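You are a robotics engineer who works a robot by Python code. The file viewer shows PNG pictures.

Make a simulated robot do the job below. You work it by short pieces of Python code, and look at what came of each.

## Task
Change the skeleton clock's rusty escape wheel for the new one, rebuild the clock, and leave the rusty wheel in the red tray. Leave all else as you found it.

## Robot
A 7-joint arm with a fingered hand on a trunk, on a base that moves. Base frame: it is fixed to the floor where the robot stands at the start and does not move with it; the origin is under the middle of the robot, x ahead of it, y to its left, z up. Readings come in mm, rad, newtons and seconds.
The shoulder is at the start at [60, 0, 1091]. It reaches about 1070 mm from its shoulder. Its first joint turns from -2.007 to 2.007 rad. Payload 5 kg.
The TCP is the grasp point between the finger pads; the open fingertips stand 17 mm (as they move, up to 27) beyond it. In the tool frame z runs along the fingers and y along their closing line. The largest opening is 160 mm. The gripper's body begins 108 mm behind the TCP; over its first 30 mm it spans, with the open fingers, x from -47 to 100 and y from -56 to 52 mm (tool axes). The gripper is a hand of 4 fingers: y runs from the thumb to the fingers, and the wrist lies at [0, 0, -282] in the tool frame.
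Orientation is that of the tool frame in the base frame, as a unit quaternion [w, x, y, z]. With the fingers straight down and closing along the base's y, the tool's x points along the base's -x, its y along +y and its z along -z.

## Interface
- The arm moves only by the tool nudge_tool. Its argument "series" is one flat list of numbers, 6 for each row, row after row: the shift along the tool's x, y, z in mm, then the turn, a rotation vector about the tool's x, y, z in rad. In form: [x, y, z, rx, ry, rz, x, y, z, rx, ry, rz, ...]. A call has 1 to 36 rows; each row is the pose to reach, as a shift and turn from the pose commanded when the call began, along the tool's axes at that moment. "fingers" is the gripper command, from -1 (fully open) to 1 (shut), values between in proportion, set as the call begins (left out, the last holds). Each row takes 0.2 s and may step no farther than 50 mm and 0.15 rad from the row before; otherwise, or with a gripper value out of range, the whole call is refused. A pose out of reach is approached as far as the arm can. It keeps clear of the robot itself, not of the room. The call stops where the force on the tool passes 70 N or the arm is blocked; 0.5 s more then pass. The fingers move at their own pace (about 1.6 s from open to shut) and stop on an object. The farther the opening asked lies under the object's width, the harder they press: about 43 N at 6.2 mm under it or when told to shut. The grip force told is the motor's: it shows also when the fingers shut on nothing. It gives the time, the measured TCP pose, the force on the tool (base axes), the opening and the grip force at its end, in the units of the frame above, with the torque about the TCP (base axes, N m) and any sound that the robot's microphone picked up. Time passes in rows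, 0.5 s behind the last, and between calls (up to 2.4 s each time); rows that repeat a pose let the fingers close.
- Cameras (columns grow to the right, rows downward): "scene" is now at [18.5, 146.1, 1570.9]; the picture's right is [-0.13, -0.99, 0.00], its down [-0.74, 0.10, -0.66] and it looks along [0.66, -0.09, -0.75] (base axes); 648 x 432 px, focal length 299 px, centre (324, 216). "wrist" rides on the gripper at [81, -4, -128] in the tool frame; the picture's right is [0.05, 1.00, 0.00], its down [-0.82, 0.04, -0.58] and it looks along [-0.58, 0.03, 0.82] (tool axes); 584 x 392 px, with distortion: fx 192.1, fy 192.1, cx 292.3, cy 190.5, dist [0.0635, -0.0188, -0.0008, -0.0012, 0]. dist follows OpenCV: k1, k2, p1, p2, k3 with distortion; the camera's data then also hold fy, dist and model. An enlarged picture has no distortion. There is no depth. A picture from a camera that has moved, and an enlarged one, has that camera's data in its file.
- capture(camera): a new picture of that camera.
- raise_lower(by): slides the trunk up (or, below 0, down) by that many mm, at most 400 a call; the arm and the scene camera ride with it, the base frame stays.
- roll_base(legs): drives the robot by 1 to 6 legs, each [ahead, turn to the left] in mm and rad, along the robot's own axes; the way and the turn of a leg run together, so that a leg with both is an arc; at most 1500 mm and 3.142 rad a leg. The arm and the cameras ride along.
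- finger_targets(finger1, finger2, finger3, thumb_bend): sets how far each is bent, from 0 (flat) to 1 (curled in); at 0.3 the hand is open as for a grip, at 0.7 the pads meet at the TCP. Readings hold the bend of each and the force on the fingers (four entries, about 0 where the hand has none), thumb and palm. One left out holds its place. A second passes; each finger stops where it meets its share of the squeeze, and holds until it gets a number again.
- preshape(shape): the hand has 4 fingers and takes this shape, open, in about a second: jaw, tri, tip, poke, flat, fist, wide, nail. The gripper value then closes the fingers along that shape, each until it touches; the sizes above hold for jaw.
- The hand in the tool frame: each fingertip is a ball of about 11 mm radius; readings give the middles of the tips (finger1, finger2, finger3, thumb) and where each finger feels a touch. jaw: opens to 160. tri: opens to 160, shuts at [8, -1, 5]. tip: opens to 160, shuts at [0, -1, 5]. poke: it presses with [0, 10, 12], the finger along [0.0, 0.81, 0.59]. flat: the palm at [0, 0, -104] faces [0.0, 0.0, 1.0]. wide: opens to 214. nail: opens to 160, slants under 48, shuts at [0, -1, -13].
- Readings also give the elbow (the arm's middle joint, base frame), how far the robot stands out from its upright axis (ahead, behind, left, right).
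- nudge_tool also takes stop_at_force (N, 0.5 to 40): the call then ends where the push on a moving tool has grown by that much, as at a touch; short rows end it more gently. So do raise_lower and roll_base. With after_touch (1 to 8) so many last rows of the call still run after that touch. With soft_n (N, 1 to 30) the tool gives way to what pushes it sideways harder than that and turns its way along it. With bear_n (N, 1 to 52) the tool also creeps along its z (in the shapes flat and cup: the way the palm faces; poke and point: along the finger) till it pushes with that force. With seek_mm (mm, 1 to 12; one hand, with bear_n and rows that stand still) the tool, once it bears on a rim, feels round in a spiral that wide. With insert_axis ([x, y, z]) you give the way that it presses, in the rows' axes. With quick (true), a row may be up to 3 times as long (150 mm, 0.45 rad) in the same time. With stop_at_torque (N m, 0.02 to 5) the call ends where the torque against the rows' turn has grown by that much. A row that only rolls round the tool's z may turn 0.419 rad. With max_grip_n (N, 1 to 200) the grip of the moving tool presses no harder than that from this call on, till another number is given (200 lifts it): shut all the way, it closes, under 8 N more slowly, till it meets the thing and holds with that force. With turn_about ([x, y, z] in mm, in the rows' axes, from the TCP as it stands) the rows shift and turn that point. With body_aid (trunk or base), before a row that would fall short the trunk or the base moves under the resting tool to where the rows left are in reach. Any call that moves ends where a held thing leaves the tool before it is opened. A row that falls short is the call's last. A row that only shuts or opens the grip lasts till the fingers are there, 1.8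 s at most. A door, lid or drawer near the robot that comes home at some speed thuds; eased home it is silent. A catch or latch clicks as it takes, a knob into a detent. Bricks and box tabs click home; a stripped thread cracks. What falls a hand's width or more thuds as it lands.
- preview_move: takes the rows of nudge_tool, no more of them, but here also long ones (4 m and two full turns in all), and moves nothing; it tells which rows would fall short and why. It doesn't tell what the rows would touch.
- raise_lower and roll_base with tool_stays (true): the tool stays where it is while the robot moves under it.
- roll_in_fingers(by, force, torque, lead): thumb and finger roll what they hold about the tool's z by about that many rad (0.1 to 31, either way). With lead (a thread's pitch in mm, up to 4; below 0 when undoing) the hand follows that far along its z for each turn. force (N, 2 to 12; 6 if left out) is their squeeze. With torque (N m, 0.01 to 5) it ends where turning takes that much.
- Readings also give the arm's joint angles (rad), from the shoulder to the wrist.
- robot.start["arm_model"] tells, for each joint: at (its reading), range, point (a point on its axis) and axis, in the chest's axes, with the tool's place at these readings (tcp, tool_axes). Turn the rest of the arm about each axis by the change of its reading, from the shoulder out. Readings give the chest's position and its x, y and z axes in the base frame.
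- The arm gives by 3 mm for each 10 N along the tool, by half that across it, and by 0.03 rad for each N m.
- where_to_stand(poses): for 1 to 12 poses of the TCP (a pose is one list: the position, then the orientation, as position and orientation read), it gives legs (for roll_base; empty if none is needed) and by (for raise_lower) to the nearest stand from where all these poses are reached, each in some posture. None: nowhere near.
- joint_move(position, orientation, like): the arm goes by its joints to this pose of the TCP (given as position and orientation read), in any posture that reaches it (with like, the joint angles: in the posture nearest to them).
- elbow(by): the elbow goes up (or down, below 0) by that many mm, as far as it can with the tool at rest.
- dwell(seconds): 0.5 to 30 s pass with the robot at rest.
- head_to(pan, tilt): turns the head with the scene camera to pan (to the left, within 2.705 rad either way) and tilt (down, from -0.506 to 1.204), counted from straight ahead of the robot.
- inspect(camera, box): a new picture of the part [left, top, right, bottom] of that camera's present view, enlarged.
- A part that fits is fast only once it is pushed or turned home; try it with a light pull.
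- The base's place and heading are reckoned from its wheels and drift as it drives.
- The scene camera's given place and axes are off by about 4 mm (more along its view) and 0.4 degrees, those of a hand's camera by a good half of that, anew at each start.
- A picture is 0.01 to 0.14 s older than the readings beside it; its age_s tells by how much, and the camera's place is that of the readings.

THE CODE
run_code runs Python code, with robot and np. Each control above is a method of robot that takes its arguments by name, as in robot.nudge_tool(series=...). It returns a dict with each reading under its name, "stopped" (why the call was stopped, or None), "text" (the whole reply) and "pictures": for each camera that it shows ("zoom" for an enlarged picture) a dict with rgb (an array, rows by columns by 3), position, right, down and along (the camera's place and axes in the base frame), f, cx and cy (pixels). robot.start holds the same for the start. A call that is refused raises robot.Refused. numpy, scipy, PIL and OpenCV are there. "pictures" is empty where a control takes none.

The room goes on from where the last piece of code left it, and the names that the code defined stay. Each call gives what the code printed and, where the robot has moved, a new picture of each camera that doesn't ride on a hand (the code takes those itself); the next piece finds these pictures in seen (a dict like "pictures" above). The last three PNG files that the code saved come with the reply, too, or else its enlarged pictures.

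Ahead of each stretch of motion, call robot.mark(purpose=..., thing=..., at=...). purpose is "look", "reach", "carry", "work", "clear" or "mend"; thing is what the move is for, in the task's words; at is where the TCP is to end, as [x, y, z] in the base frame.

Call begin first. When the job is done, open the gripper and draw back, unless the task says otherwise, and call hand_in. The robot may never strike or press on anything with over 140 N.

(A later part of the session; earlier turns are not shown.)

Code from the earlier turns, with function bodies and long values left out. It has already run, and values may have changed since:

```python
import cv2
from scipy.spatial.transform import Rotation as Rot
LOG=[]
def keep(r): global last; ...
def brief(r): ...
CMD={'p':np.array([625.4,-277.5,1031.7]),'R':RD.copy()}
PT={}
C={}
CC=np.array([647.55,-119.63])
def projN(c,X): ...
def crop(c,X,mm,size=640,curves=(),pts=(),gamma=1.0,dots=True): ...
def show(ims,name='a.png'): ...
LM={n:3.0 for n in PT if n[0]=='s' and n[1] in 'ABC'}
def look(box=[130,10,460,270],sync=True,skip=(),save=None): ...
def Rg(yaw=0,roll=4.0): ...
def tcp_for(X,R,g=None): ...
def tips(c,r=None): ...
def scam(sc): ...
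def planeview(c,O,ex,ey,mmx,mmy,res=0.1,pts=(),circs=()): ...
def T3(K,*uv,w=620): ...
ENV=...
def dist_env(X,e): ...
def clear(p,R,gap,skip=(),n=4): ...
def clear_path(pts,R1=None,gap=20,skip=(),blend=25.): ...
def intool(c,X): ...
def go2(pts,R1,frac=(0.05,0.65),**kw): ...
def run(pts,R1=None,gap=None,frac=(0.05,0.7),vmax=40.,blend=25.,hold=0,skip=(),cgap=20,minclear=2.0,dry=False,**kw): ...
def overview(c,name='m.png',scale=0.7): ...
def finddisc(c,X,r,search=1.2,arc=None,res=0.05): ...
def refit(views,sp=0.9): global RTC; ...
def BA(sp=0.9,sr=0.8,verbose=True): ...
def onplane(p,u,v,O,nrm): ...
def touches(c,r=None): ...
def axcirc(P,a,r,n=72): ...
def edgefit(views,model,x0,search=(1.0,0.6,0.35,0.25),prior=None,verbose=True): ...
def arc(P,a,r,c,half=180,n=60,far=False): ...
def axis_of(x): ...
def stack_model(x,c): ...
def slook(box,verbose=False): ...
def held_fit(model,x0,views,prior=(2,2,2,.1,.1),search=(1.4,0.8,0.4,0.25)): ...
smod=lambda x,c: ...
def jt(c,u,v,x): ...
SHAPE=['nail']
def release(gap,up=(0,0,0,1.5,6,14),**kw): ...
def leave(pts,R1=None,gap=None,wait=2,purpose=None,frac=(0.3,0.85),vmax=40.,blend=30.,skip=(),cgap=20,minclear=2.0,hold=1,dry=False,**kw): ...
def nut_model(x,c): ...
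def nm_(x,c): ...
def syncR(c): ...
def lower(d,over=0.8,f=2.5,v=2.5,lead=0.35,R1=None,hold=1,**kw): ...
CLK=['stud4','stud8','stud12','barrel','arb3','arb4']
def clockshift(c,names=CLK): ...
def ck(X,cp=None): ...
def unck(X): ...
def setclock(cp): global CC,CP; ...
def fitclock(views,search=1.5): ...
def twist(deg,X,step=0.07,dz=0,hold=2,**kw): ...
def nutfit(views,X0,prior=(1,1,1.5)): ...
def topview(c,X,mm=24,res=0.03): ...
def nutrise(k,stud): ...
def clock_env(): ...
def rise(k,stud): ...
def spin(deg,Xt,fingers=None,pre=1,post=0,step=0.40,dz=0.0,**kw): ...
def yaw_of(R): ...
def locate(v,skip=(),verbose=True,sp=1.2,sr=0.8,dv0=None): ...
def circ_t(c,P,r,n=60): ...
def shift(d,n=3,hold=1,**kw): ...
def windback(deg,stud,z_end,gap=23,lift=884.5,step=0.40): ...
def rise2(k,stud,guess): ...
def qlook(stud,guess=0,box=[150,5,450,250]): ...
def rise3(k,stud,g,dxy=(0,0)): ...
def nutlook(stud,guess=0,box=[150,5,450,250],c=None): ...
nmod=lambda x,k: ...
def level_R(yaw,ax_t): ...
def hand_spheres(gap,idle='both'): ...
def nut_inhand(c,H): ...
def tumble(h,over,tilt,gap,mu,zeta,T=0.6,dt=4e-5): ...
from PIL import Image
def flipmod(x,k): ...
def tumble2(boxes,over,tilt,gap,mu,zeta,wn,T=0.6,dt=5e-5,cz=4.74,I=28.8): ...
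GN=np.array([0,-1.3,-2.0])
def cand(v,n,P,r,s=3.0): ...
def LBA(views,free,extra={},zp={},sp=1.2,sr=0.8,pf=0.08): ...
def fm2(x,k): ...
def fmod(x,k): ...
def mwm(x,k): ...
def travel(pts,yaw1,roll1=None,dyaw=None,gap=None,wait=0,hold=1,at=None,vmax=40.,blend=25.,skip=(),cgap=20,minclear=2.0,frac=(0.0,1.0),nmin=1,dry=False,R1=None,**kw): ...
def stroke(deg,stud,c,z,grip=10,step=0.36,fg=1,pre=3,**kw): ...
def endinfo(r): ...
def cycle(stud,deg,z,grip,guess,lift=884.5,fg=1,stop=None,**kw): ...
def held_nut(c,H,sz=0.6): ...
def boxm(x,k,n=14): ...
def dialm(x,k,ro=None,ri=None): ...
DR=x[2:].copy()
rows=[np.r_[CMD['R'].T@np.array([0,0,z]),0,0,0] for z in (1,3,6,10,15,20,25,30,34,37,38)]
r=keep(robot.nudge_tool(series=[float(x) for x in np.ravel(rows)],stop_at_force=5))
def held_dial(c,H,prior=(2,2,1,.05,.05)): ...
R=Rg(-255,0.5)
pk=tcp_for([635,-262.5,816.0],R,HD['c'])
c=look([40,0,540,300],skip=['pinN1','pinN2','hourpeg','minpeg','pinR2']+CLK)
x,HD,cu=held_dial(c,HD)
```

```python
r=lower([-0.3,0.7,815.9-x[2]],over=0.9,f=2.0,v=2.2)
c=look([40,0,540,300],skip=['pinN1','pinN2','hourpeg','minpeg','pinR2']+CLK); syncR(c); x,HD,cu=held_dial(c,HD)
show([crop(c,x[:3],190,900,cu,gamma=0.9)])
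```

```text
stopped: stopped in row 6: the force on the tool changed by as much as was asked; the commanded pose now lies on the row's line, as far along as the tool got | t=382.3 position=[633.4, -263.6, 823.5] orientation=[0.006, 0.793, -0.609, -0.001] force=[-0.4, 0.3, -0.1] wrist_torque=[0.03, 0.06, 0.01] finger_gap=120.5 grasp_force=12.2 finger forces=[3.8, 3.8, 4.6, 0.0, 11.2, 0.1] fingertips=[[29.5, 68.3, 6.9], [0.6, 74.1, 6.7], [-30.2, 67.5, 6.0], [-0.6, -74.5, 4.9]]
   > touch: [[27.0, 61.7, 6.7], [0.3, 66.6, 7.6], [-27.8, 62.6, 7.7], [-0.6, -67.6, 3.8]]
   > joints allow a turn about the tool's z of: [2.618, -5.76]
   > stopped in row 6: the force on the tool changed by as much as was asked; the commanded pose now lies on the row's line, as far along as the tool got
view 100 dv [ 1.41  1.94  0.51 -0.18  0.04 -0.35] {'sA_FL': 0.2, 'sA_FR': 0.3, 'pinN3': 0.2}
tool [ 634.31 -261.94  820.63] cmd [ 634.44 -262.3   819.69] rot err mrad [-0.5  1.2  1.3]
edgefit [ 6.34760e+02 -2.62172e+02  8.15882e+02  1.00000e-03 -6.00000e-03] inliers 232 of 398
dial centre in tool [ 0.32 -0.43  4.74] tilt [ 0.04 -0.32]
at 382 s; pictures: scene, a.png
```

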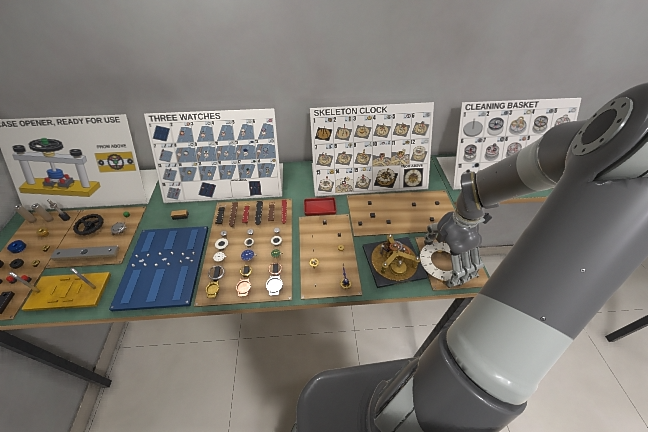

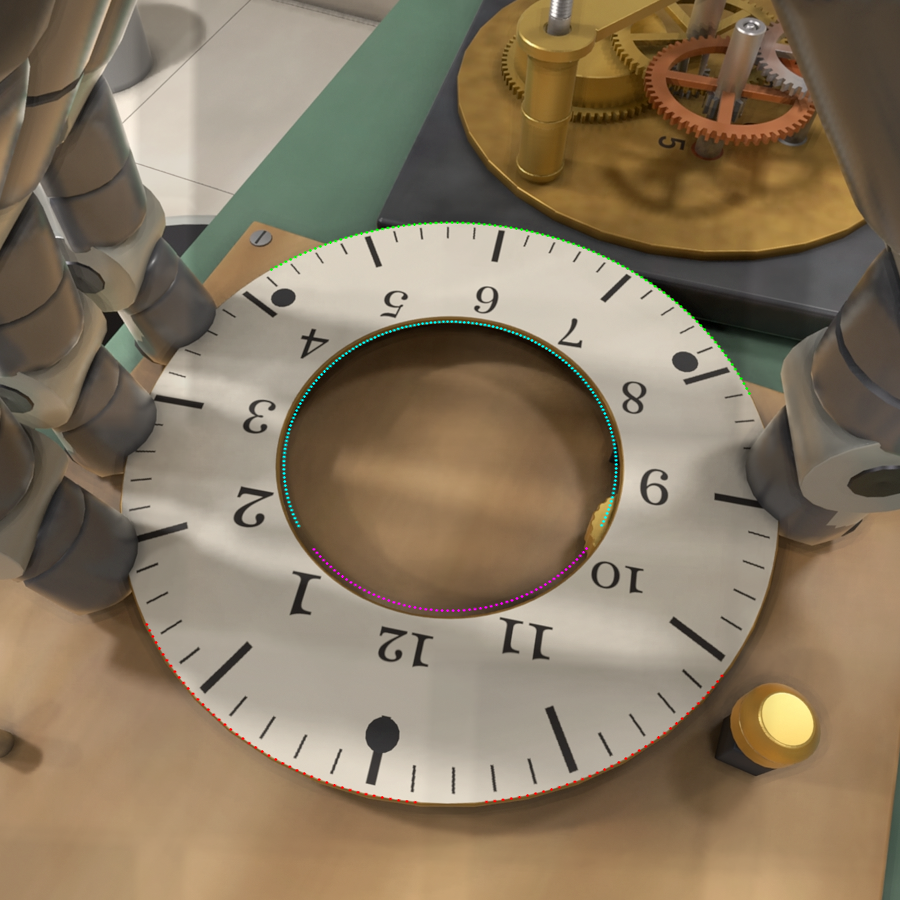

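```python
DIALGRIP=dict(p=c['tp'].copy(),R=c['tR'].copy(),x=x.copy(),H=dict(HD))
robot.mark(purpose='clear',thing='dial',at=[640,-235,905])
travel([CMD['p']+[0,0,35],[640,-240,905]],-225,1,gap=146,wait=3,hold=0,cgap=146,frac=(0.45,1.0),skip=('base',),vmax=30)
ENV['dialp']=('cyl',*x[:2],67.8,802,816.2)
c=look([40,0,540,300],skip=['pinN1','pinN2','hourpeg','minpeg','pinR2']); overview(c,'m.png',0.5)
for r in LOG:
    if r.get('shape')=='nail' and r.get('grasp_force',0)>3: print(r['t'],r['grasp_force'],r['finger_gap'],r['fingertips'][0],r['fingertips'][1],r['fingertips'][3],r['finger forces'][1])
s=slook([355,225,435,295]); show([crop(s,np.r_[CC,845],150,900,gamma=0.8)])
```

```text
11 rows; turn 30 clearance [(('finger', 'pinN2'), 12.5), (('thumb', 'hourblk'), 13.2), (('finger', 'nutC'), 20.5), (('finger', 'pinN3'), 21.9)]
stopped: None | t=385.9 position=[640.2, -240.3, 907.9] orientation=[0.009, 0.923, -0.383, -0.005] force=[-0.4, 0.3, 0.2] wrist_torque=[0.0, 0.02, -0.02] finger_gap=145.9 grasp_force=0.1 finger forces=[0.0, 0.0, 0.1, 0.0, 0.0, 0.1] fingertips=[[30.7, 83.4, 7.4], [0.4, 84.2, 7.5], [-30.3, 83.4, 5.8], [-0.1, -85.7, 3.3]]
   > joints allow a turn about the tool's z of: [1.222, -5.236]
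view 101 dv [ 0.82  1.41 -0.07  0.3  -2.06 -0.62] {'sA_BL': 1.0, 'sA_FL': 0.8, 'sA_FR': 0.4, 'sB_FL': 1.2, 'pinN3': 0.2, 'stud4': 0.3, 'arb3': 0.9, 'barrel': 0.8}
tool [ 640.59 -239.48  905.39] cmd [ 640. -240.  905.] rot err mrad [ 0.5  2.1 -1.7]
28.1 7.9 5.6 [30.2, 112.6, -5.0] [0.4, 13.0, -12.2] [-0.6, -15.8, -14.0] 6.3
30.0 10.1 4.6 [30.5, 93.8, 5.0] [-0.2, 13.0, -11.5] [0.1, -16.0, -13.0] 8.3
31.6 10.2 4.5 [30.5, 93.8, 5.0] [-0.2, 13.0, -11.5] [0.1, -16.0, -13.0] 8.3
34.4 10.1 4.5 [30.5, 93.8, 5.0] [-0.2, 13.0, -11.5] [0.1, -16.0, -13.0] 8.2
36.8 10.2 4.6 [30.5, 93.8, 5.0] [-0.4, 13.0, -12.2] [0.1, -16.0, -13.0] 8.9
45.1 10.0 11.2 [29.7, 111.5, -3.3] [0.7, 15.1, -12.8] [-0.4, -19.5, -13.3] 8.1
52.2 14.6 11.7 [29.7, 104.6, 0.3] [0.0, 15.5, -11.7] [-0.1, -19.8, -13.5] 11.5
54.8 14.5 10.3 [30.4, 94.6, 3.9] [-0.1, 14.3, -12.8] [-0.3, -20.2, -14.6] 11.3
91.8 6.2 0.0 [30.4, 94.6, 3.9] [-0.3, 7.5, -11.6] [-0.4, -12.5, -14.1] 0.0
104.0 7.4 11.6 [30.0, 98.5, 3.2] [-0.6, 14.6, -12.4] [0.7, -19.6, -13.5] 6.5
105.2 6.4 11.3 [30.0, 98.5, 3.2] [-0.6, 14.6, -12.4] [0.7, -19.6, -13.5] 6.2
189.8 6.4 9.3 [30.5, 99.9, 3.6] [-0.2, 15.5, -11.8] [0.2, -17.6, -13.5] 4.6
192.9 6.1 9.2 [30.5, 99.9, 3.6] [-0.2, 15.5, -11.8] [0.2, -17.6, -13.5] 4.5
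194.3 6.3 9.2 [30.5, 99.9, 3.6] [-0.2, 15.5, -11.8] [0.2, -17.6, -13.5] 4.6
195.0 6.0 9.2 [30.5, 99.9, 3.6] [-0.2, 15.5, -11.8] [0.2, -17.6, -13.5] 4.5
at 386 s; pictures: scene, m.png, a.png
```

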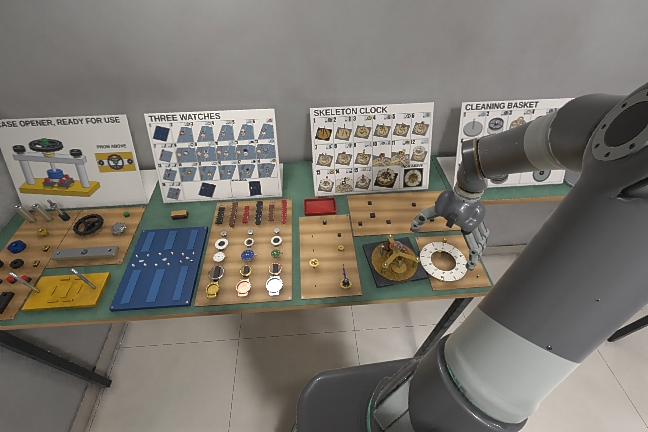

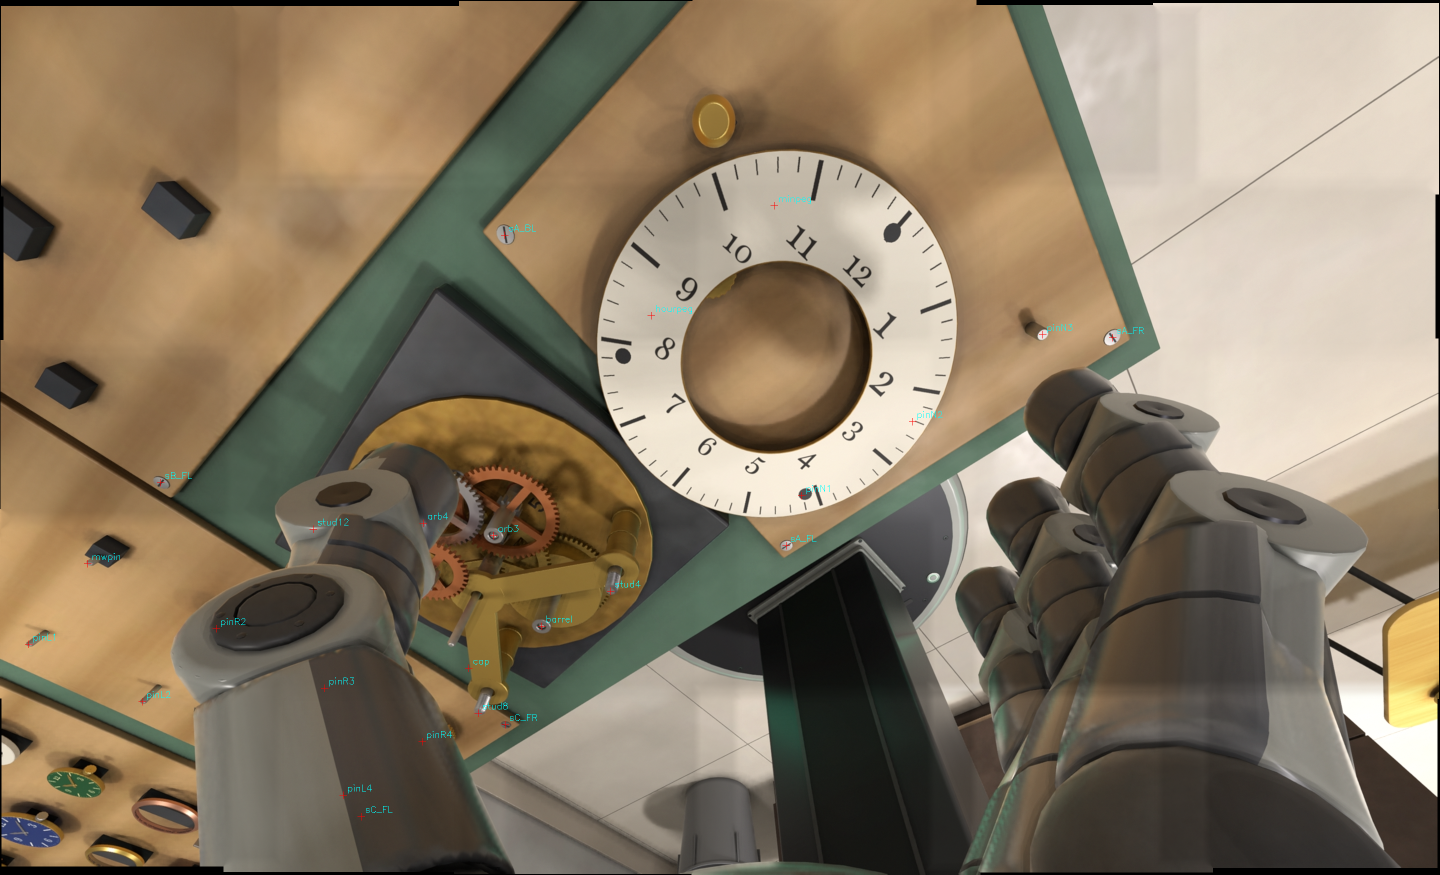

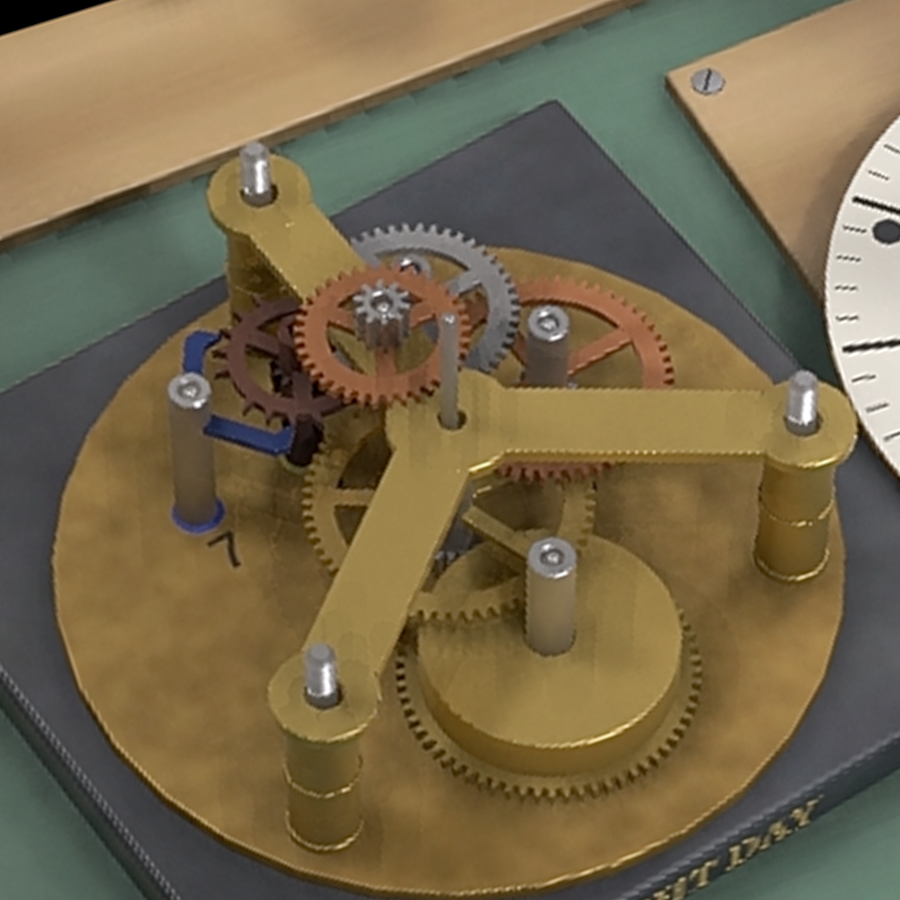

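```python
ANG=np.radians([0,-125,125])
def bframe(x):
    a=axis_of(x); v=np.cross([0,0,1.],a); Rb=Rot.from_rotvec(v).as_matrix()@Rot.from_euler('z',x[5]).as_matrix(); return np.array(x[:3]),Rb
def bm(x,k,hw=None,rp=None,th=None,parts=('a0','a1','a2','p0','p1','p2'),r0=(38,14,14),low=False):
    hw=hw or BG[0]; rp=rp or BG[1]; th=th or BG[2]; P,Rb=bframe(x); out=[]
    for i,a in enumerate(ANG):
        e=Rb@np.array([np.cos(a),np.sin(a),0]); n=Rb@np.array([-np.sin(a),np.cos(a),0]); t=np.linspace(r0[i],49,50)[:,None]
        if 'a%d'%i in parts:
            out+=[P+e*t+n*hw,P+e*t-n*hw]
            if low: sg=np.sign((k['position']-P)@n); out.append(P+e*t+sg*n*hw-Rb[:,2]*th)
        if 'p%d'%i in parts:
            q=np.radians(np.linspace(-125,125,70))[:,None]; out.append(P+e*58.15+rp*(e*np.cos(q)+n*np.sin(q)))
    return out
BG=[6,8.5,3.0]; A12=np.arctan2(*(PT['stud12'][:2]-CC)[::-1]); print(np.degrees(A12))
xb=np.r_[CC,853.6,0,0,A12]
f_=lambda x,k:bm(np.r_[x[:2],853.6,0,0,x[2]],k,x[3],x[4],x[5],parts=('a1','a2','p1','p2') if k is c else ('a0','a1','a2','p0','p1','p2'),low=True)
y=edgefit([c,s],f_,[*CC,A12,6,8.5,3],search=(0.8,0.5,0.35),prior=[1,1,.02,.5,.5,1])
show([crop(c,np.r_[CC+[-15,-20],851],80,780,f_(y,c),gamma=0.7),crop(s,np.r_[CC,850],130,780,f_(y,s),gamma=0.7)])
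```

```text
3.9221237462377982
edgefit [ 6.56537e+02 -1.19922e+02  7.10000e-02  6.53400e+00  8.94000e+00
  2.61900e+00] inliers 933 of 1106
at 386 s; pictures: a.png
```

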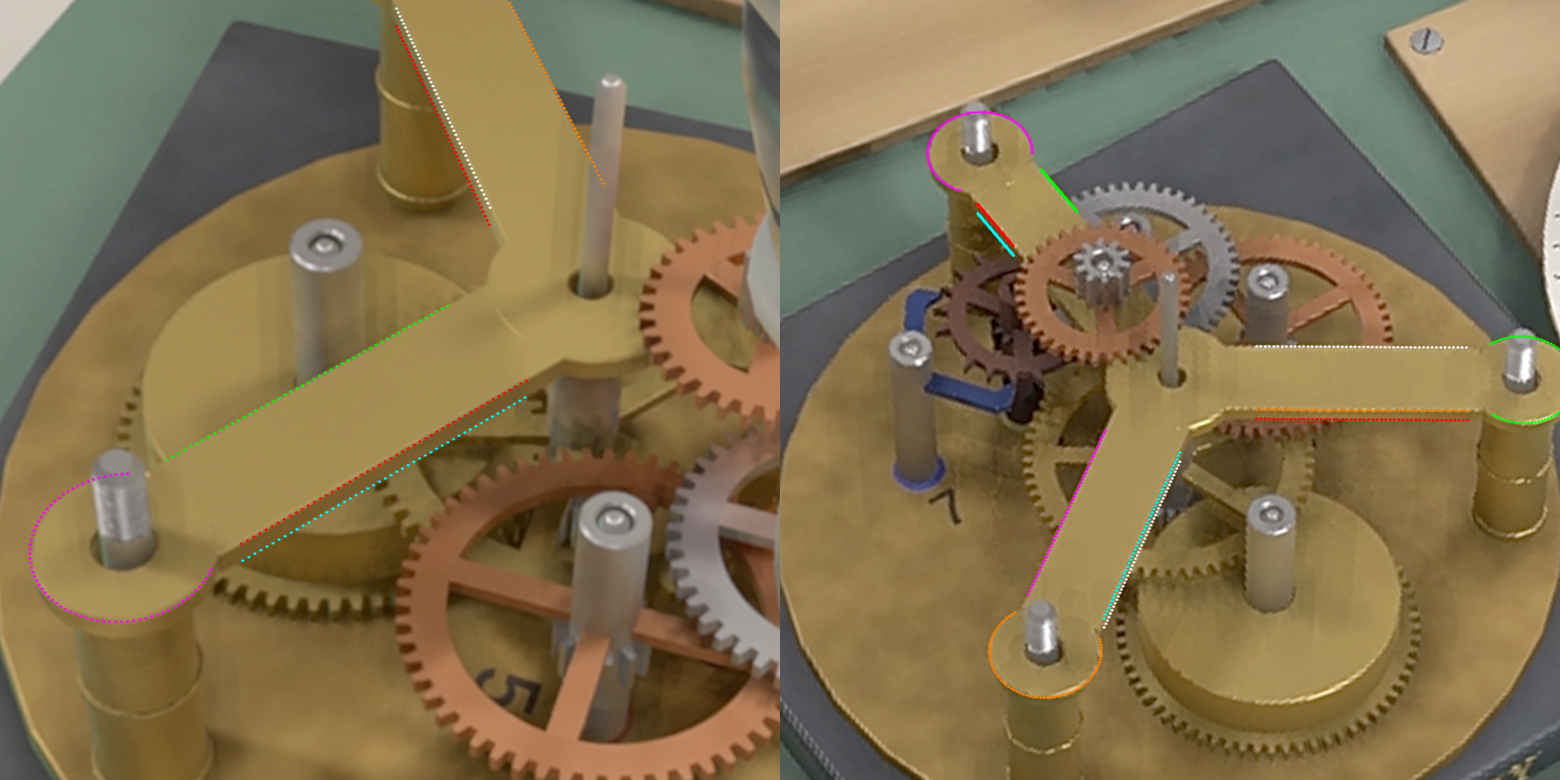

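```python
BG=[6.5,8.95,2.8]; XB0=np.r_[y[:2],853.6,0,0,y[2]]
for r in LOG:
    if 't' in r and 44<r['t']<49: print(r['t'],r.get('shape'),r.get('bend'),r['fingertips'],r['finger forces'],r['grasp_force'])
# escape wheel, pallet and new wheel
def hubs(views,P,r=4.0,s=3.0):
    md=lambda x,k:[arc(np.array(x[:3]),[0,0,1],r-0.25,k,100,far=True),arc(np.array(x[:3]),[0,0,1],2.05,k)]
    return md
ims=[]
for v in (57,58,'g2',17,15):
    k=C[v]; P=np.array([668,119.5,830]); u=projN(k,P)[0]
    if 0<u[0]<k['rgb'].shape[1] and 0<u[1]<k['rgb'].shape[0]:
        im=crop(k,P,60,500,gamma=0.8); cv2.putText(im['im'],str(v),(4,18),0,0.6,(255,0,0),2); ims.append(im)
s2=slook([295,245,335,280]); ims.append(crop(s2,P,60,500,gamma=0.8)); show(ims)
```

```text
45.1 nail [0.13, 0.73, 0.13, 0.58] [[29.7, 111.5, -3.3], [0.7, 15.1, -12.8], [-30.3, 112.6, -4.3], [-0.4, -19.5, -13.3]] [0.1, 8.1, 0.0, 0.1, 5.8, 0.0] 10.0
46.0 fingers [0.1, 0.73, 0.1, 0.58] [[30.3, 113.5, -4.8], [0.7, 15.1, -12.8], [-29.7, 113.7, -6.6], [-0.4, -19.5, -13.3]] [0.1, 8.4, 0.1, 0.0, 5.7, 0.0] 7.4
47.8 fingers [0.11, 0.76, 0.11, 0.89] [[30.0, 112.6, -3.8], [0.2, 9.4, -14.9], [-29.8, 112.2, -4.2], [0.5, -15.3, -16.0]] [0.0, 0.0, 0.0, 0.0, 0.0, 0.0] 0.1
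48.7 nail [0.02, 0.69, 0.02, 0.53] [[30.4, 123.1, -13.1], [1.0, 24.6, -11.9], [-29.3, 122.8, -13.1], [0.2, -26.3, -14.2]] [0.0, 0.0, 0.0, 0.0, 0.1, 0.1] 0.0
at 386 s; pictures: none, as the robot has not moved
```

```python
print(len(ims),[i['im'].shape for i in ims])
A=[cv2.resize(i['im'],(480,480)) for i in ims]
while len(A)%3: A.append(np.zeros_like(A[0]))
Image.fromarray(np.vstack([np.hstack(A[i:i+3]) for i in range(0,len(A),3)])).save('a.png')
```

```text
5 [(500, 500, 3), (500, 500, 3), (500, 500, 3), (500, 500, 3), (500, 500, 3)]
at 386 s; pictures: a.png
```

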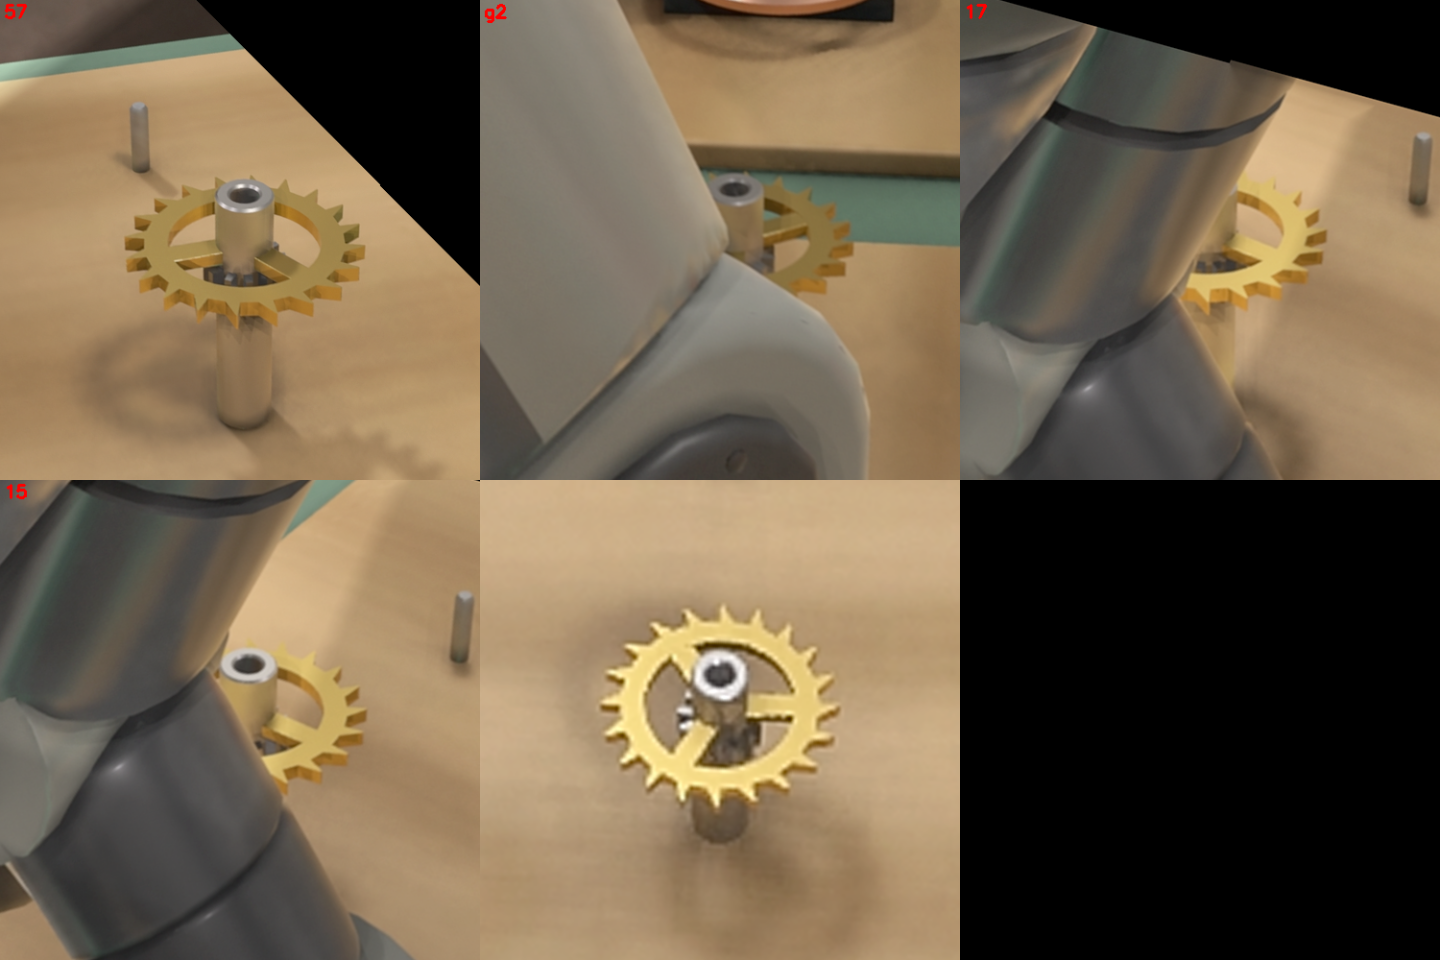

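```python
for n in ('barrel','arb3','arb4'): ENV[n]=('cyl',*PT[n][:2],4.1,816,849.6)
ENV['mwdisc']=('cyl',*ck([667.4,-120.1,0])[:2],14.8,853.6,855.8)
a4=XB0[5]+ANG[1]; yawB=np.degrees(a4); PB=np.r_[XB0[:2]+15*np.array([np.cos(a4),np.sin(a4)]),852.3]
R=Rg(yawB,2); pk=tcp_for(PB,R,GN); SHAPE[0]='nail'; print(yawB,pk,clear(pk,R,13,('bridge',),5),clear(pk,R,4,('bridge',),5))
robot.mark(purpose='reach',thing='bridge (with the minute wheel on it)',at=pk.round(1).tolist())
r=keep(robot.preshape(shape='nail')); syncR(c)
travel([[645,-170,912],pk+[0,0,48],pk+[0,0,8]],yawB,2,gap=13,cgap=13,hold=2,frac=(0,0.72),skip=('bridge',))
c=look([100,0,480,280],skip=['pinN1','pinN2','hourpeg','minpeg','pinR2','barrel']); syncR(c); overview(c,'m.png',0.6)
```

```text
-120.95834196600183 [ 649.9952405  -133.48939169  850.34658769] [(('thumb', 'barrel'), np.float64(0.2)), (('finger', 'arb3'), np.float64(1.9)), (('finger', 'mwdisc'), np.float64(2.5)), (('thumb', 'stack'), np.float64(9.0)), (('finger', 'stack'), np.float64(10.6))] [(('thumb', 'barrel'), np.float64(1.5)), (('finger', 'mwdisc'), np.float64(2.6)), (('finger', 'arb3'), np.float64(2.9)), (('thumb', 'stack'), np.float64(5.7)), (('finger', 'stack'), np.float64(7.4))]
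22 rows; turn 104 clearance [(('finger', 'mwdisc'), 7.8), (('thumb', 'barrel'), 8.1), (('thumb', 'stack'), 9.0), (('finger', 'arb3'), 9.9)]
stopped: None | t=391.4 position=[648.7, -134.7, 859.7] orientation=[0.016, 0.871, 0.491, 0.009] force=[0.3, 0.0, 0.3] wrist_torque=[0.01, 0.03, -0.03] finger_gap=13.2 grasp_force=0.1 finger forces=[0.0, 0.0, 0.0, 0.1, 0.1, 0.0] fingertips=[[30.1, 124.8, -14.3], [0.5, 16.8, -12.1], [-30.0, 125.1, -14.7], [-0.5, -18.9, -13.7]]
   > mean force: [-0.17, 0.18, 0.03]
   > joints allow a turn about the tool's z of: [4.887, -3.84]
view 104 dv [-0.47  0.19  0.14  0.37 -0.37 -0.36] {'sA_FL': 1.2, 'stud4': 0.3, 'arb4': 0.2}
tool [ 649.28 -135.17  857.26] cmd [ 650.   -133.49  858.35] rot err mrad [-0.6  0.3 -3.3]
at 391 s; pictures: scene, m.png
```

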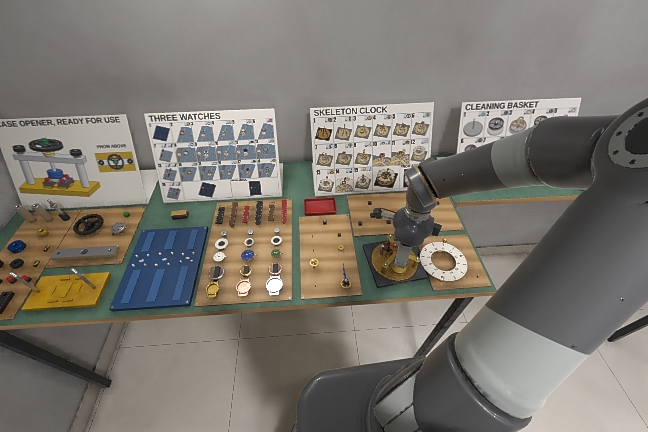

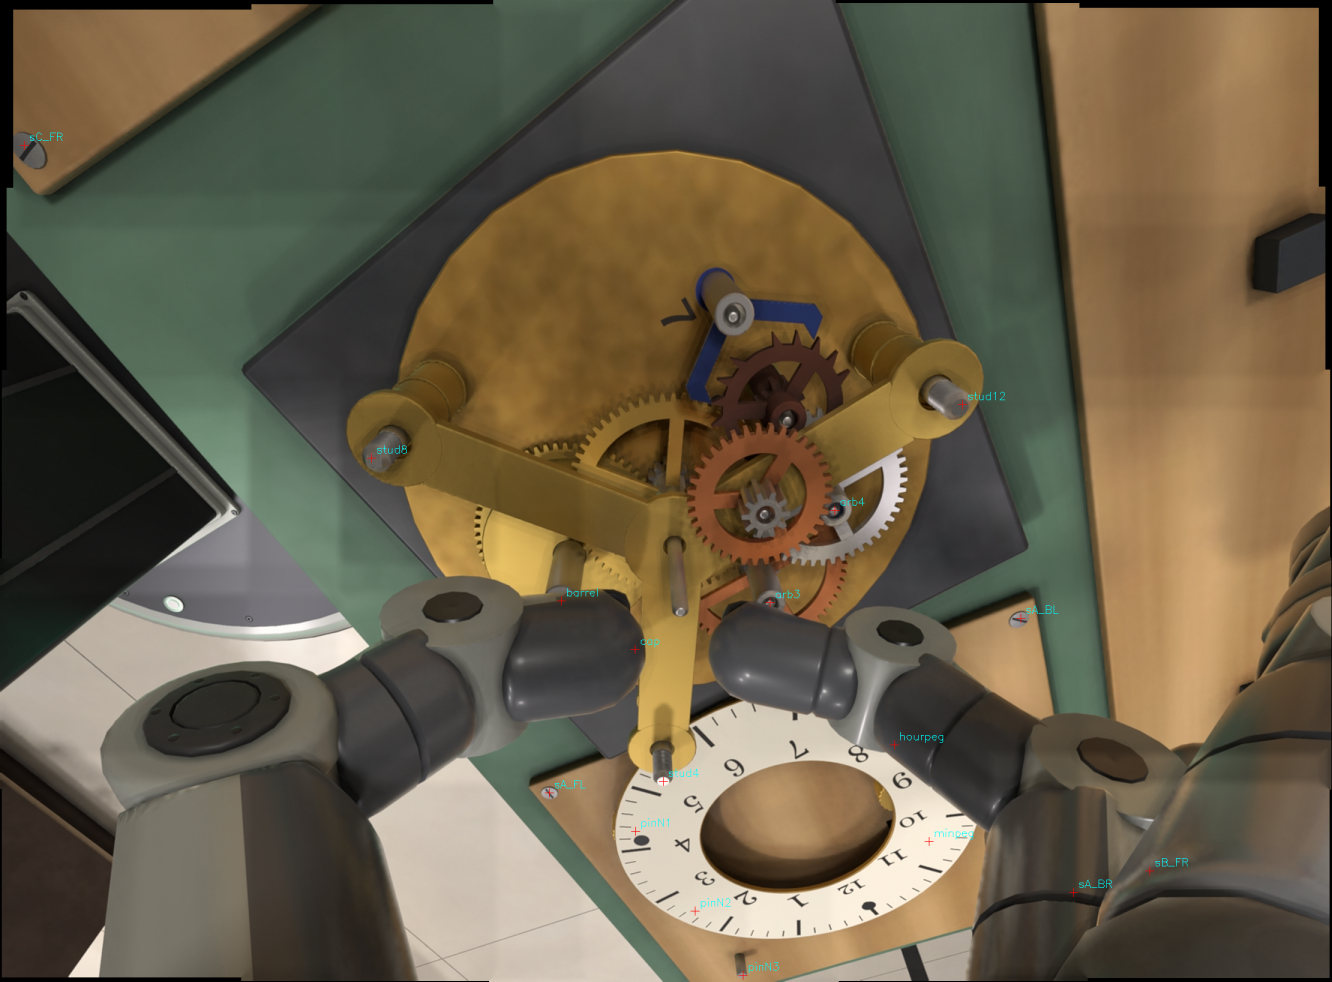

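```python
def bmv(x,k):
    """bridge edges seen from the pinch on the 4 o'clock arm"""
    P,Rb=bframe(x); out=[]; hw,rp,th=BG
    for i,a in enumerate(ANG):
        e=Rb@np.array([np.cos(a),np.sin(a),0]); n=Rb@np.array([-np.sin(a),np.cos(a),0]); t=np.linspace((37,28,14)[i],48.5,(25,30,50)[i])[:,None]
        out+=[P+e*t+n*hw,P+e*t-n*hw]
        for lo,hi in (((-125,-35),(35,125)) if i==1 else ((-125,125),)):
            q=np.radians(np.linspace(lo,hi,int((hi-lo)/3)))[:,None]; out.append(P+e*58.15+rp*(e*np.cos(q)+n*np.sin(q)))
    out.append(arc(P,Rb[:,2],2.35,k,110,n=30)); return out
xb=edgefit([c],bmv,XB0,search=(1.4,0.9,0.5,0.35),prior=[2,2,2,.004,.004,.02]); print(np.degrees(xb[5]))
show([crop(c,np.r_[xb[:2],853],150,1000,bmv(xb,c),gamma=0.8)])
a4=xb[5]+ANG[1]; PB=np.r_[xb[:2]+15*np.array([np.cos(a4),np.sin(a4)]),xb[2]-1.3]; print('pinch point in tool',intool(c,PB).round(2))
```

```text
edgefit [ 6.56237e+02 -1.20696e+02  8.52516e+02 -1.00000e-03  2.00000e-03
  7.00000e-02] inliers 431 of 472
3.983874494195477
pinch point in tool [ 0.99 -1.71  5.98]
at 391 s; pictures: a.png
```

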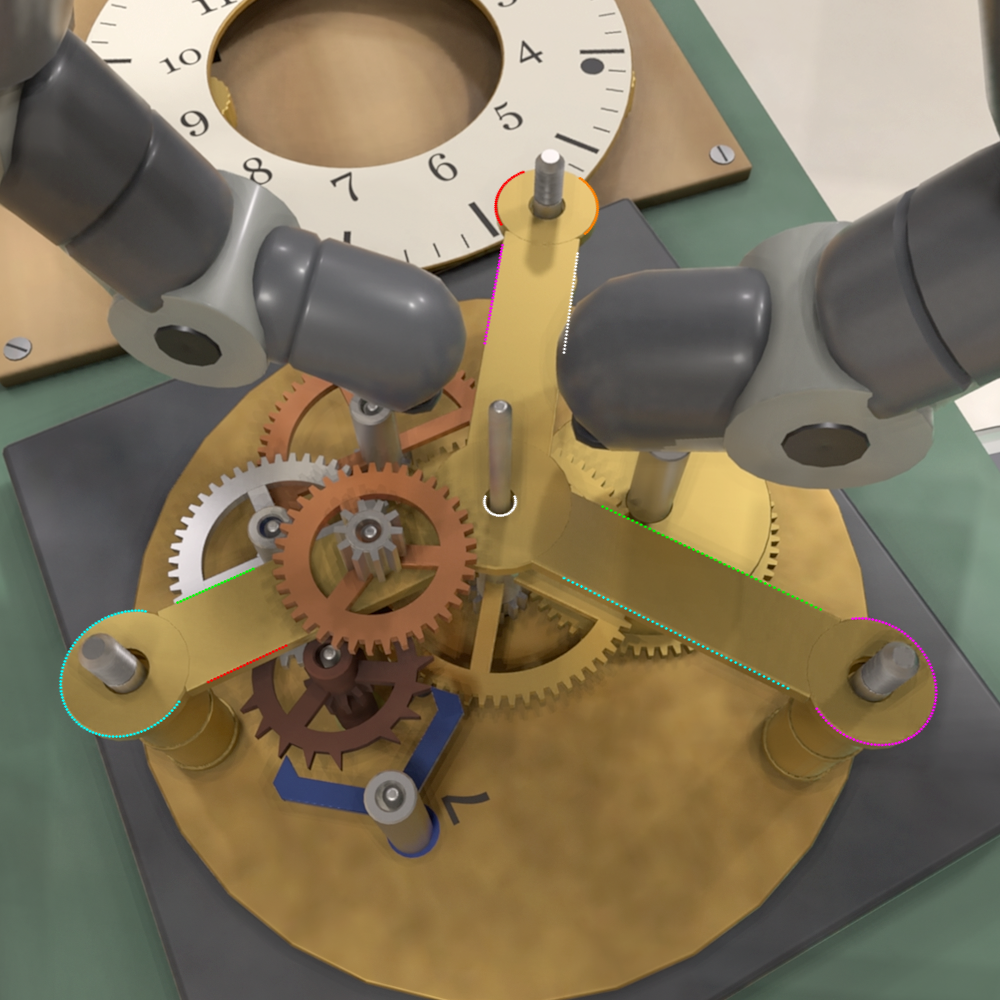

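```python
def check(c,names,s=2.0,size=260):
    ims=[]; out={}
    for n in names:
        u=projN(c,PT[n])[0]
        if not(8<u[0]<c['rgb'].shape[1]-8 and 8<u[1]<c['rgb'].shape[0]-8): continue
        X,sc=finddisc(c,PT[n],LM[n],s,res=0.06)
        im=crop(c,PT[n],4*LM[n]+7,size,[arc(PT[n],[0,0,1],LM[n],c,n=24)]+([arc(X,[0,0,1],LM[n],c,n=24)] if X is not None else []),gamma=0.7)['im']; cv2.putText(im,f'{n} {sc:.2f}',(4,16),0,0.5,(255,255,0),1); ims.append(im)
        if X is not None: out[n]=tuple(projN(c,X)[0]); print(n,(X-PT[n])[:2].round(2),end='; ')
    while len(ims)%6: ims.append(np.zeros_like(ims[0]))
    Image.fromarray(np.vstack([np.hstack(ims[i:i+6]) for i in range(0,len(ims),6)])).save('a.png'); print(); return out
c=look([70,0,500,290],skip=['pinN1','pinN2','hourpeg','minpeg','pinR2','barrel'])
ob=check(c,['sC_FR','sA_FL','sA_BL','sB_FL','pinN3','stud4','stud8','stud12','arb3','arb4','sA_FR','pinR3'])
```

```text
view 105 dv [-0.09  0.76  0.91  1.01 -0.69 -0.66] {'sA_BL': 0.9, 'sA_FL': 0.9, 'sC_FR': 0.5, 'stud4': 0.9, 'stud12': 0.2, 'arb4': 4.2}
tool [ 649.67 -134.51  857.96] cmd [ 649.28 -135.17  857.26] rot err mrad [ 0.6 -0.3 -0.3]
sC_FR [-0.05 -0.03]; sA_FL [-0.23 -0.03]; sA_BL [-0.02 -0.22]; pinN3 [-0.31  0.31]; stud4 [0.11 0.14]; stud8 [-0.15 -0.19]; stud12 [-0.01  0.01]; arb3 [0.3  0.02]; arb4 [0.46 0.22]; sA_FR [-0.31  0.31];
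at 391 s; pictures: a.png
```

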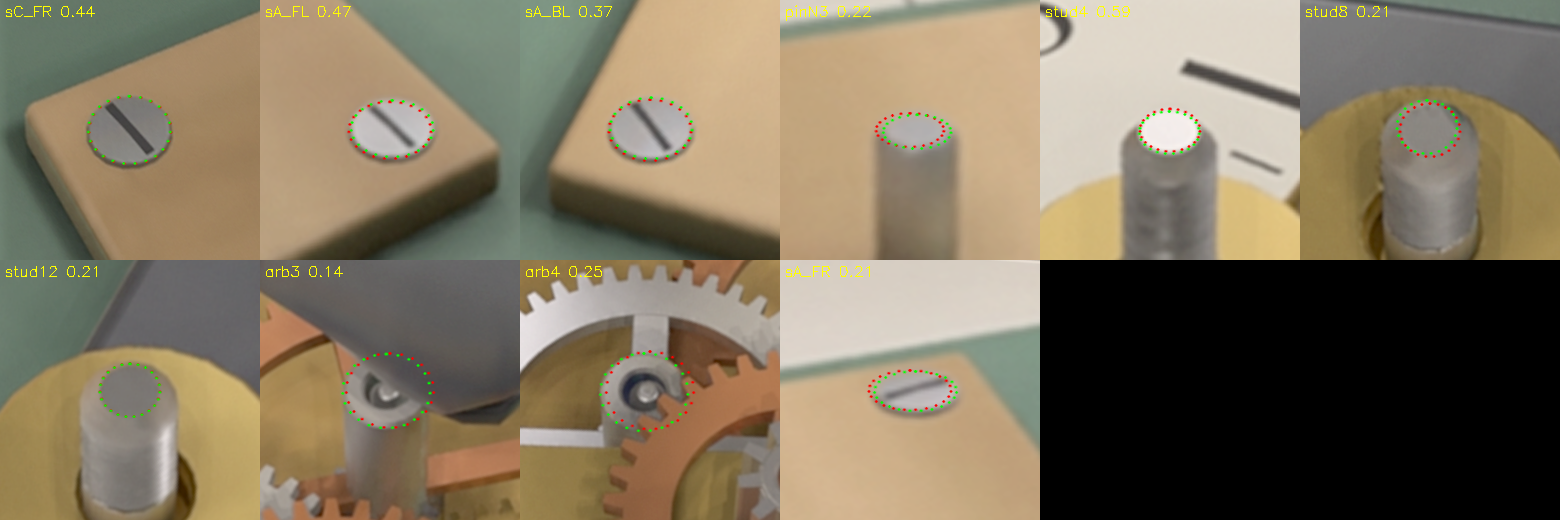

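```python
syncR(c); xb=edgefit([c],bmv,XB0,search=(1.4,0.9,0.5,0.35),prior=[2,2,2,.004,.004,.02]); XB1=xb.copy(); c105=c
a4=xb[5]+ANG[1]; PB=np.r_[xb[:2]+15*np.array([np.cos(a4),np.sin(a4)]),xb[2]-1.3]
R=Rg(np.degrees(a4),2); pk=tcp_for(PB,R,GN); print(pk-CMD['p'])
r=lower(pk-CMD['p'],over=0,f=2.0,v=3,R1=R,hold=0)
c=look([70,0,500,290],skip=['pinN1','pinN2','hourpeg','minpeg','pinR2','barrel','arb3','arb4']); syncR(c)
xb=edgefit([c],bmv,XB1,search=(1.0,0.6,0.4,0.3),prior=[2,2,2,.004,.004,.02]); PB=np.r_[xb[:2]+15*np.array([np.cos(a4),np.sin(a4)]),xb[2]-1.3]; print('pinch point in tool',intool(c,PB).round(2))
show([crop(c,PB,60,800,gamma=0.8)])
```

```text
edgefit [ 6.56617e+02 -1.20021e+02  8.53207e+02 -2.00000e-03  1.00000e-03
  6.90000e-02] inliers 424 of 472
[ 0.38720087  0.92863857 -8.00446673]
stopped: None | t=392.7 position=[650.3, -135.2, 853.2] orientation=[0.016, 0.871, 0.491, 0.009] force=[-1.0, 0.0, 0.2] wrist_torque=[0.01, -0.01, 0.0] finger_gap=13.2 grasp_force=0.0 finger forces=[0.0, 0.0, 0.0, 0.0, 0.0, 0.0] fingertips=[[30.1, 124.8, -14.3], [0.5, 16.8, -12.1], [-30.0, 125.1, -14.7], [-0.5, -18.9, -13.7]]
   > joints allow a turn about the tool's z of: [4.887, -3.84]
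view 106 dv [-2.26  2.21  0.4   1.35 -0.27 -2.04] {'sA_BL': 0.7, 'sA_FL': 0.7, 'sC_FR': 0.3, 'stud4': 0.9, 'stud8': 0.2, 'stud12': 0.5}
tool [ 650.17 -134.13  849.65] cmd [ 650.06 -133.58  849.95] rot err mrad [ 0.2  0.1 -2.6]
edgefit [ 6.56658e+02 -1.20012e+02  8.53221e+02 -2.00000e-03  2.00000e-03
  6.90000e-02] inliers 426 of 472
pinch point in tool [ 0.44 -1.64 -2.33]
at 393 s; pictures: scene, a.png
```

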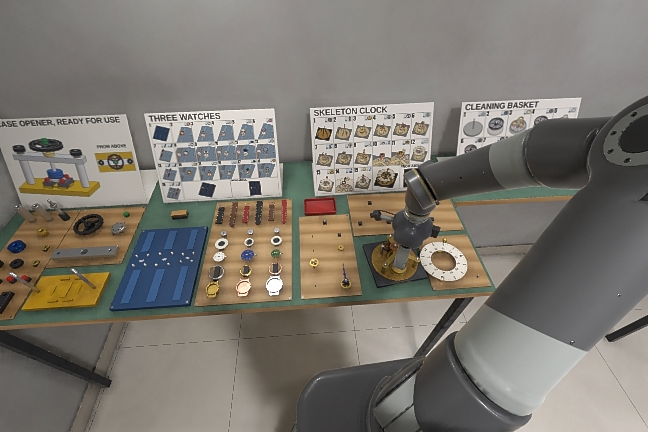

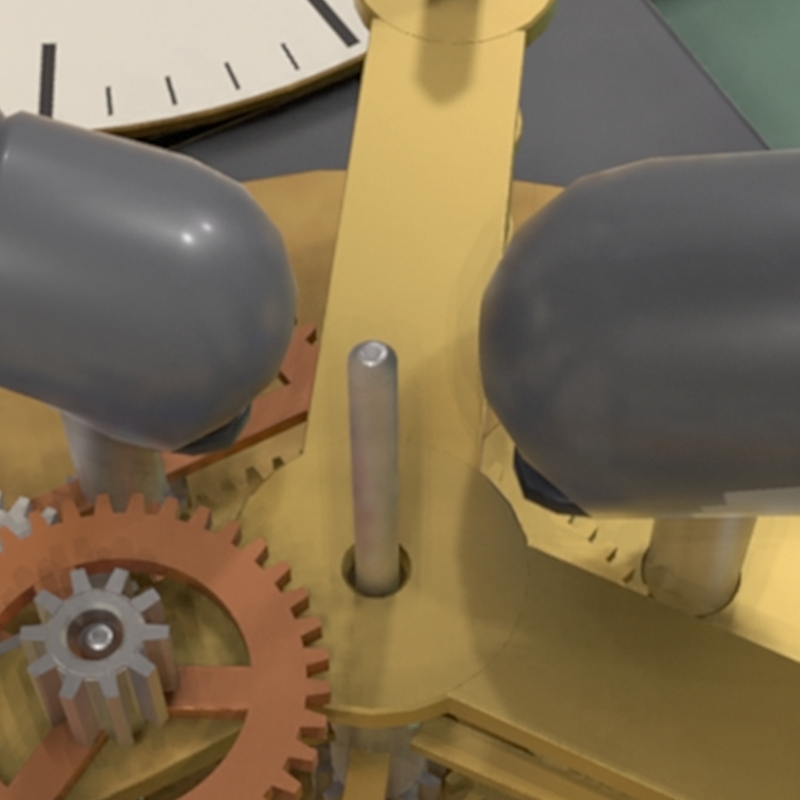

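```python
robot.mark(purpose='carry',thing='bridge (to its rest blocks)',at=[837,-112,807.5])
r=keep(robot.nudge_tool(series=[0]*6,fingers=1,max_grip_n=14)); brief(r)
r=keep(robot.finger_targets(finger1=0,finger3=0)); brief(r)
rows=[np.r_[CMD['R'].T@np.array([0,0,z]),0,0,0] for z in (0.8,2.2,4,6,7)]
r=keep(robot.nudge_tool(series=[float(x) for x in np.ravel(rows)],stop_at_force=4)); CMD['p']=CMD['p']+[0,0,7]; brief(r)
SK=['pinN1','pinN2','hourpeg','minpeg','pinR2','barrel','arb3','arb4']
c=look([70,0,500,290],skip=SK); syncR(c)
xb=edgefit([c],bmv,XB1+[0,0,6,0,0,0],search=(2.0,1.2,0.6,0.4,0.3),prior=[2,2,3,.05,.05,.03]); print('tilt',np.degrees(xb[3:5]).round(2),'centre in tool',intool(c,xb[:3]).round(2))
show([crop(c,xb[:3],150,1000,bmv(xb,c),gamma=0.8)])
```

```text
stopped: None | t=394.0 position=[650.3, -135.2, 853.5] orientation=[0.016, 0.871, 0.491, 0.009] force=[-1.3, -0.2, 0.9] wrist_torque=[0.04, 0.02, 0.01] finger_gap=4.9 grasp_force=5.9 finger forces=[0.0, 4.9, 0.1, 0.0, 4.9, 0.0] fingertips=[[30.2, 109.8, -4.4], [-0.4, 11.4, -11.6], [-29.8, 109.9, -3.0], [0.3, -17.4, -14.1]]
   > mean force: [-0.28, -0.06, 0.65]
   > touch: [-, [0.9, 5.5, -2.8], -, [0.3, -8.9, -1.8]]
   > joints allow a turn about the tool's z of: [4.887, -3.84]
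stopped: None | t=395.0 position=[650.3, -135.2, 853.5] orientation=[0.016, 0.871, 0.491, 0.009] force=[0.0, -0.1, 1.0] wrist_torque=[0.0, 0.0, -0.02] finger_gap=128.5 grasp_force=4.4 finger forces=[0.0, 4.9, 0.1, 0.0, 5.0, 0.1] fingertips=[[30.3, 124.6, -13.6], [-0.4, 11.4, -11.6], [-29.9, 122.0, -12.0], [0.3, -17.4, -14.1]]
   > mean force: [-0.14, -0.36, 0.45]
   > touch: [-, [0.7, 5.4, -2.1], -, [-0.2, -7.4, -2.3]]
stopped: None | t=396.3 position=[652.2, -133.9, 858.3] orientation=[0.016, 0.871, 0.491, 0.009] force=[-0.1, -0.3, -0.5] wrist_torque=[-0.01, 0.0, 0.01] finger_gap=129.0 grasp_force=5.0 finger forces=[0.1, 4.3, 0.0, 0.0, 5.4, 0.0] fingertips=[[30.3, 124.6, -13.6], [-0.4, 11.4, -11.6], [-30.1, 123.8, -12.5], [-0.3, -16.8, -13.2]]
   > touch: [-, [-1.0, 5.3, -2.0], -, [1.9, -8.0, -2.3]]
   > joints allow a turn about the tool's z of: [4.887, -3.84]
view 107 dv [-0.44  1.    0.37  1.49  0.07 -1.44] {'sA_BL': 0.8, 'sA_FL': 0.7, 'sC_FR': 0.2, 'stud4': 1.0, 'stud8': 0.8, 'stud12': 0.9}
tool [ 650.59 -134.31  856.33] cmd [ 650.17 -134.13  856.65] rot err mrad [-0.4 -0.4  0.5]
edgefit [ 6.57199e+02 -1.19302e+02  8.59200e+02 -4.00000e-02  4.80000e-02
  7.10000e-02] inliers 414 of 472
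tilt [-2.32  2.77] centre in tool [16.27 -2.   -2.94]
at 396 s; pictures: scene, a.png
```

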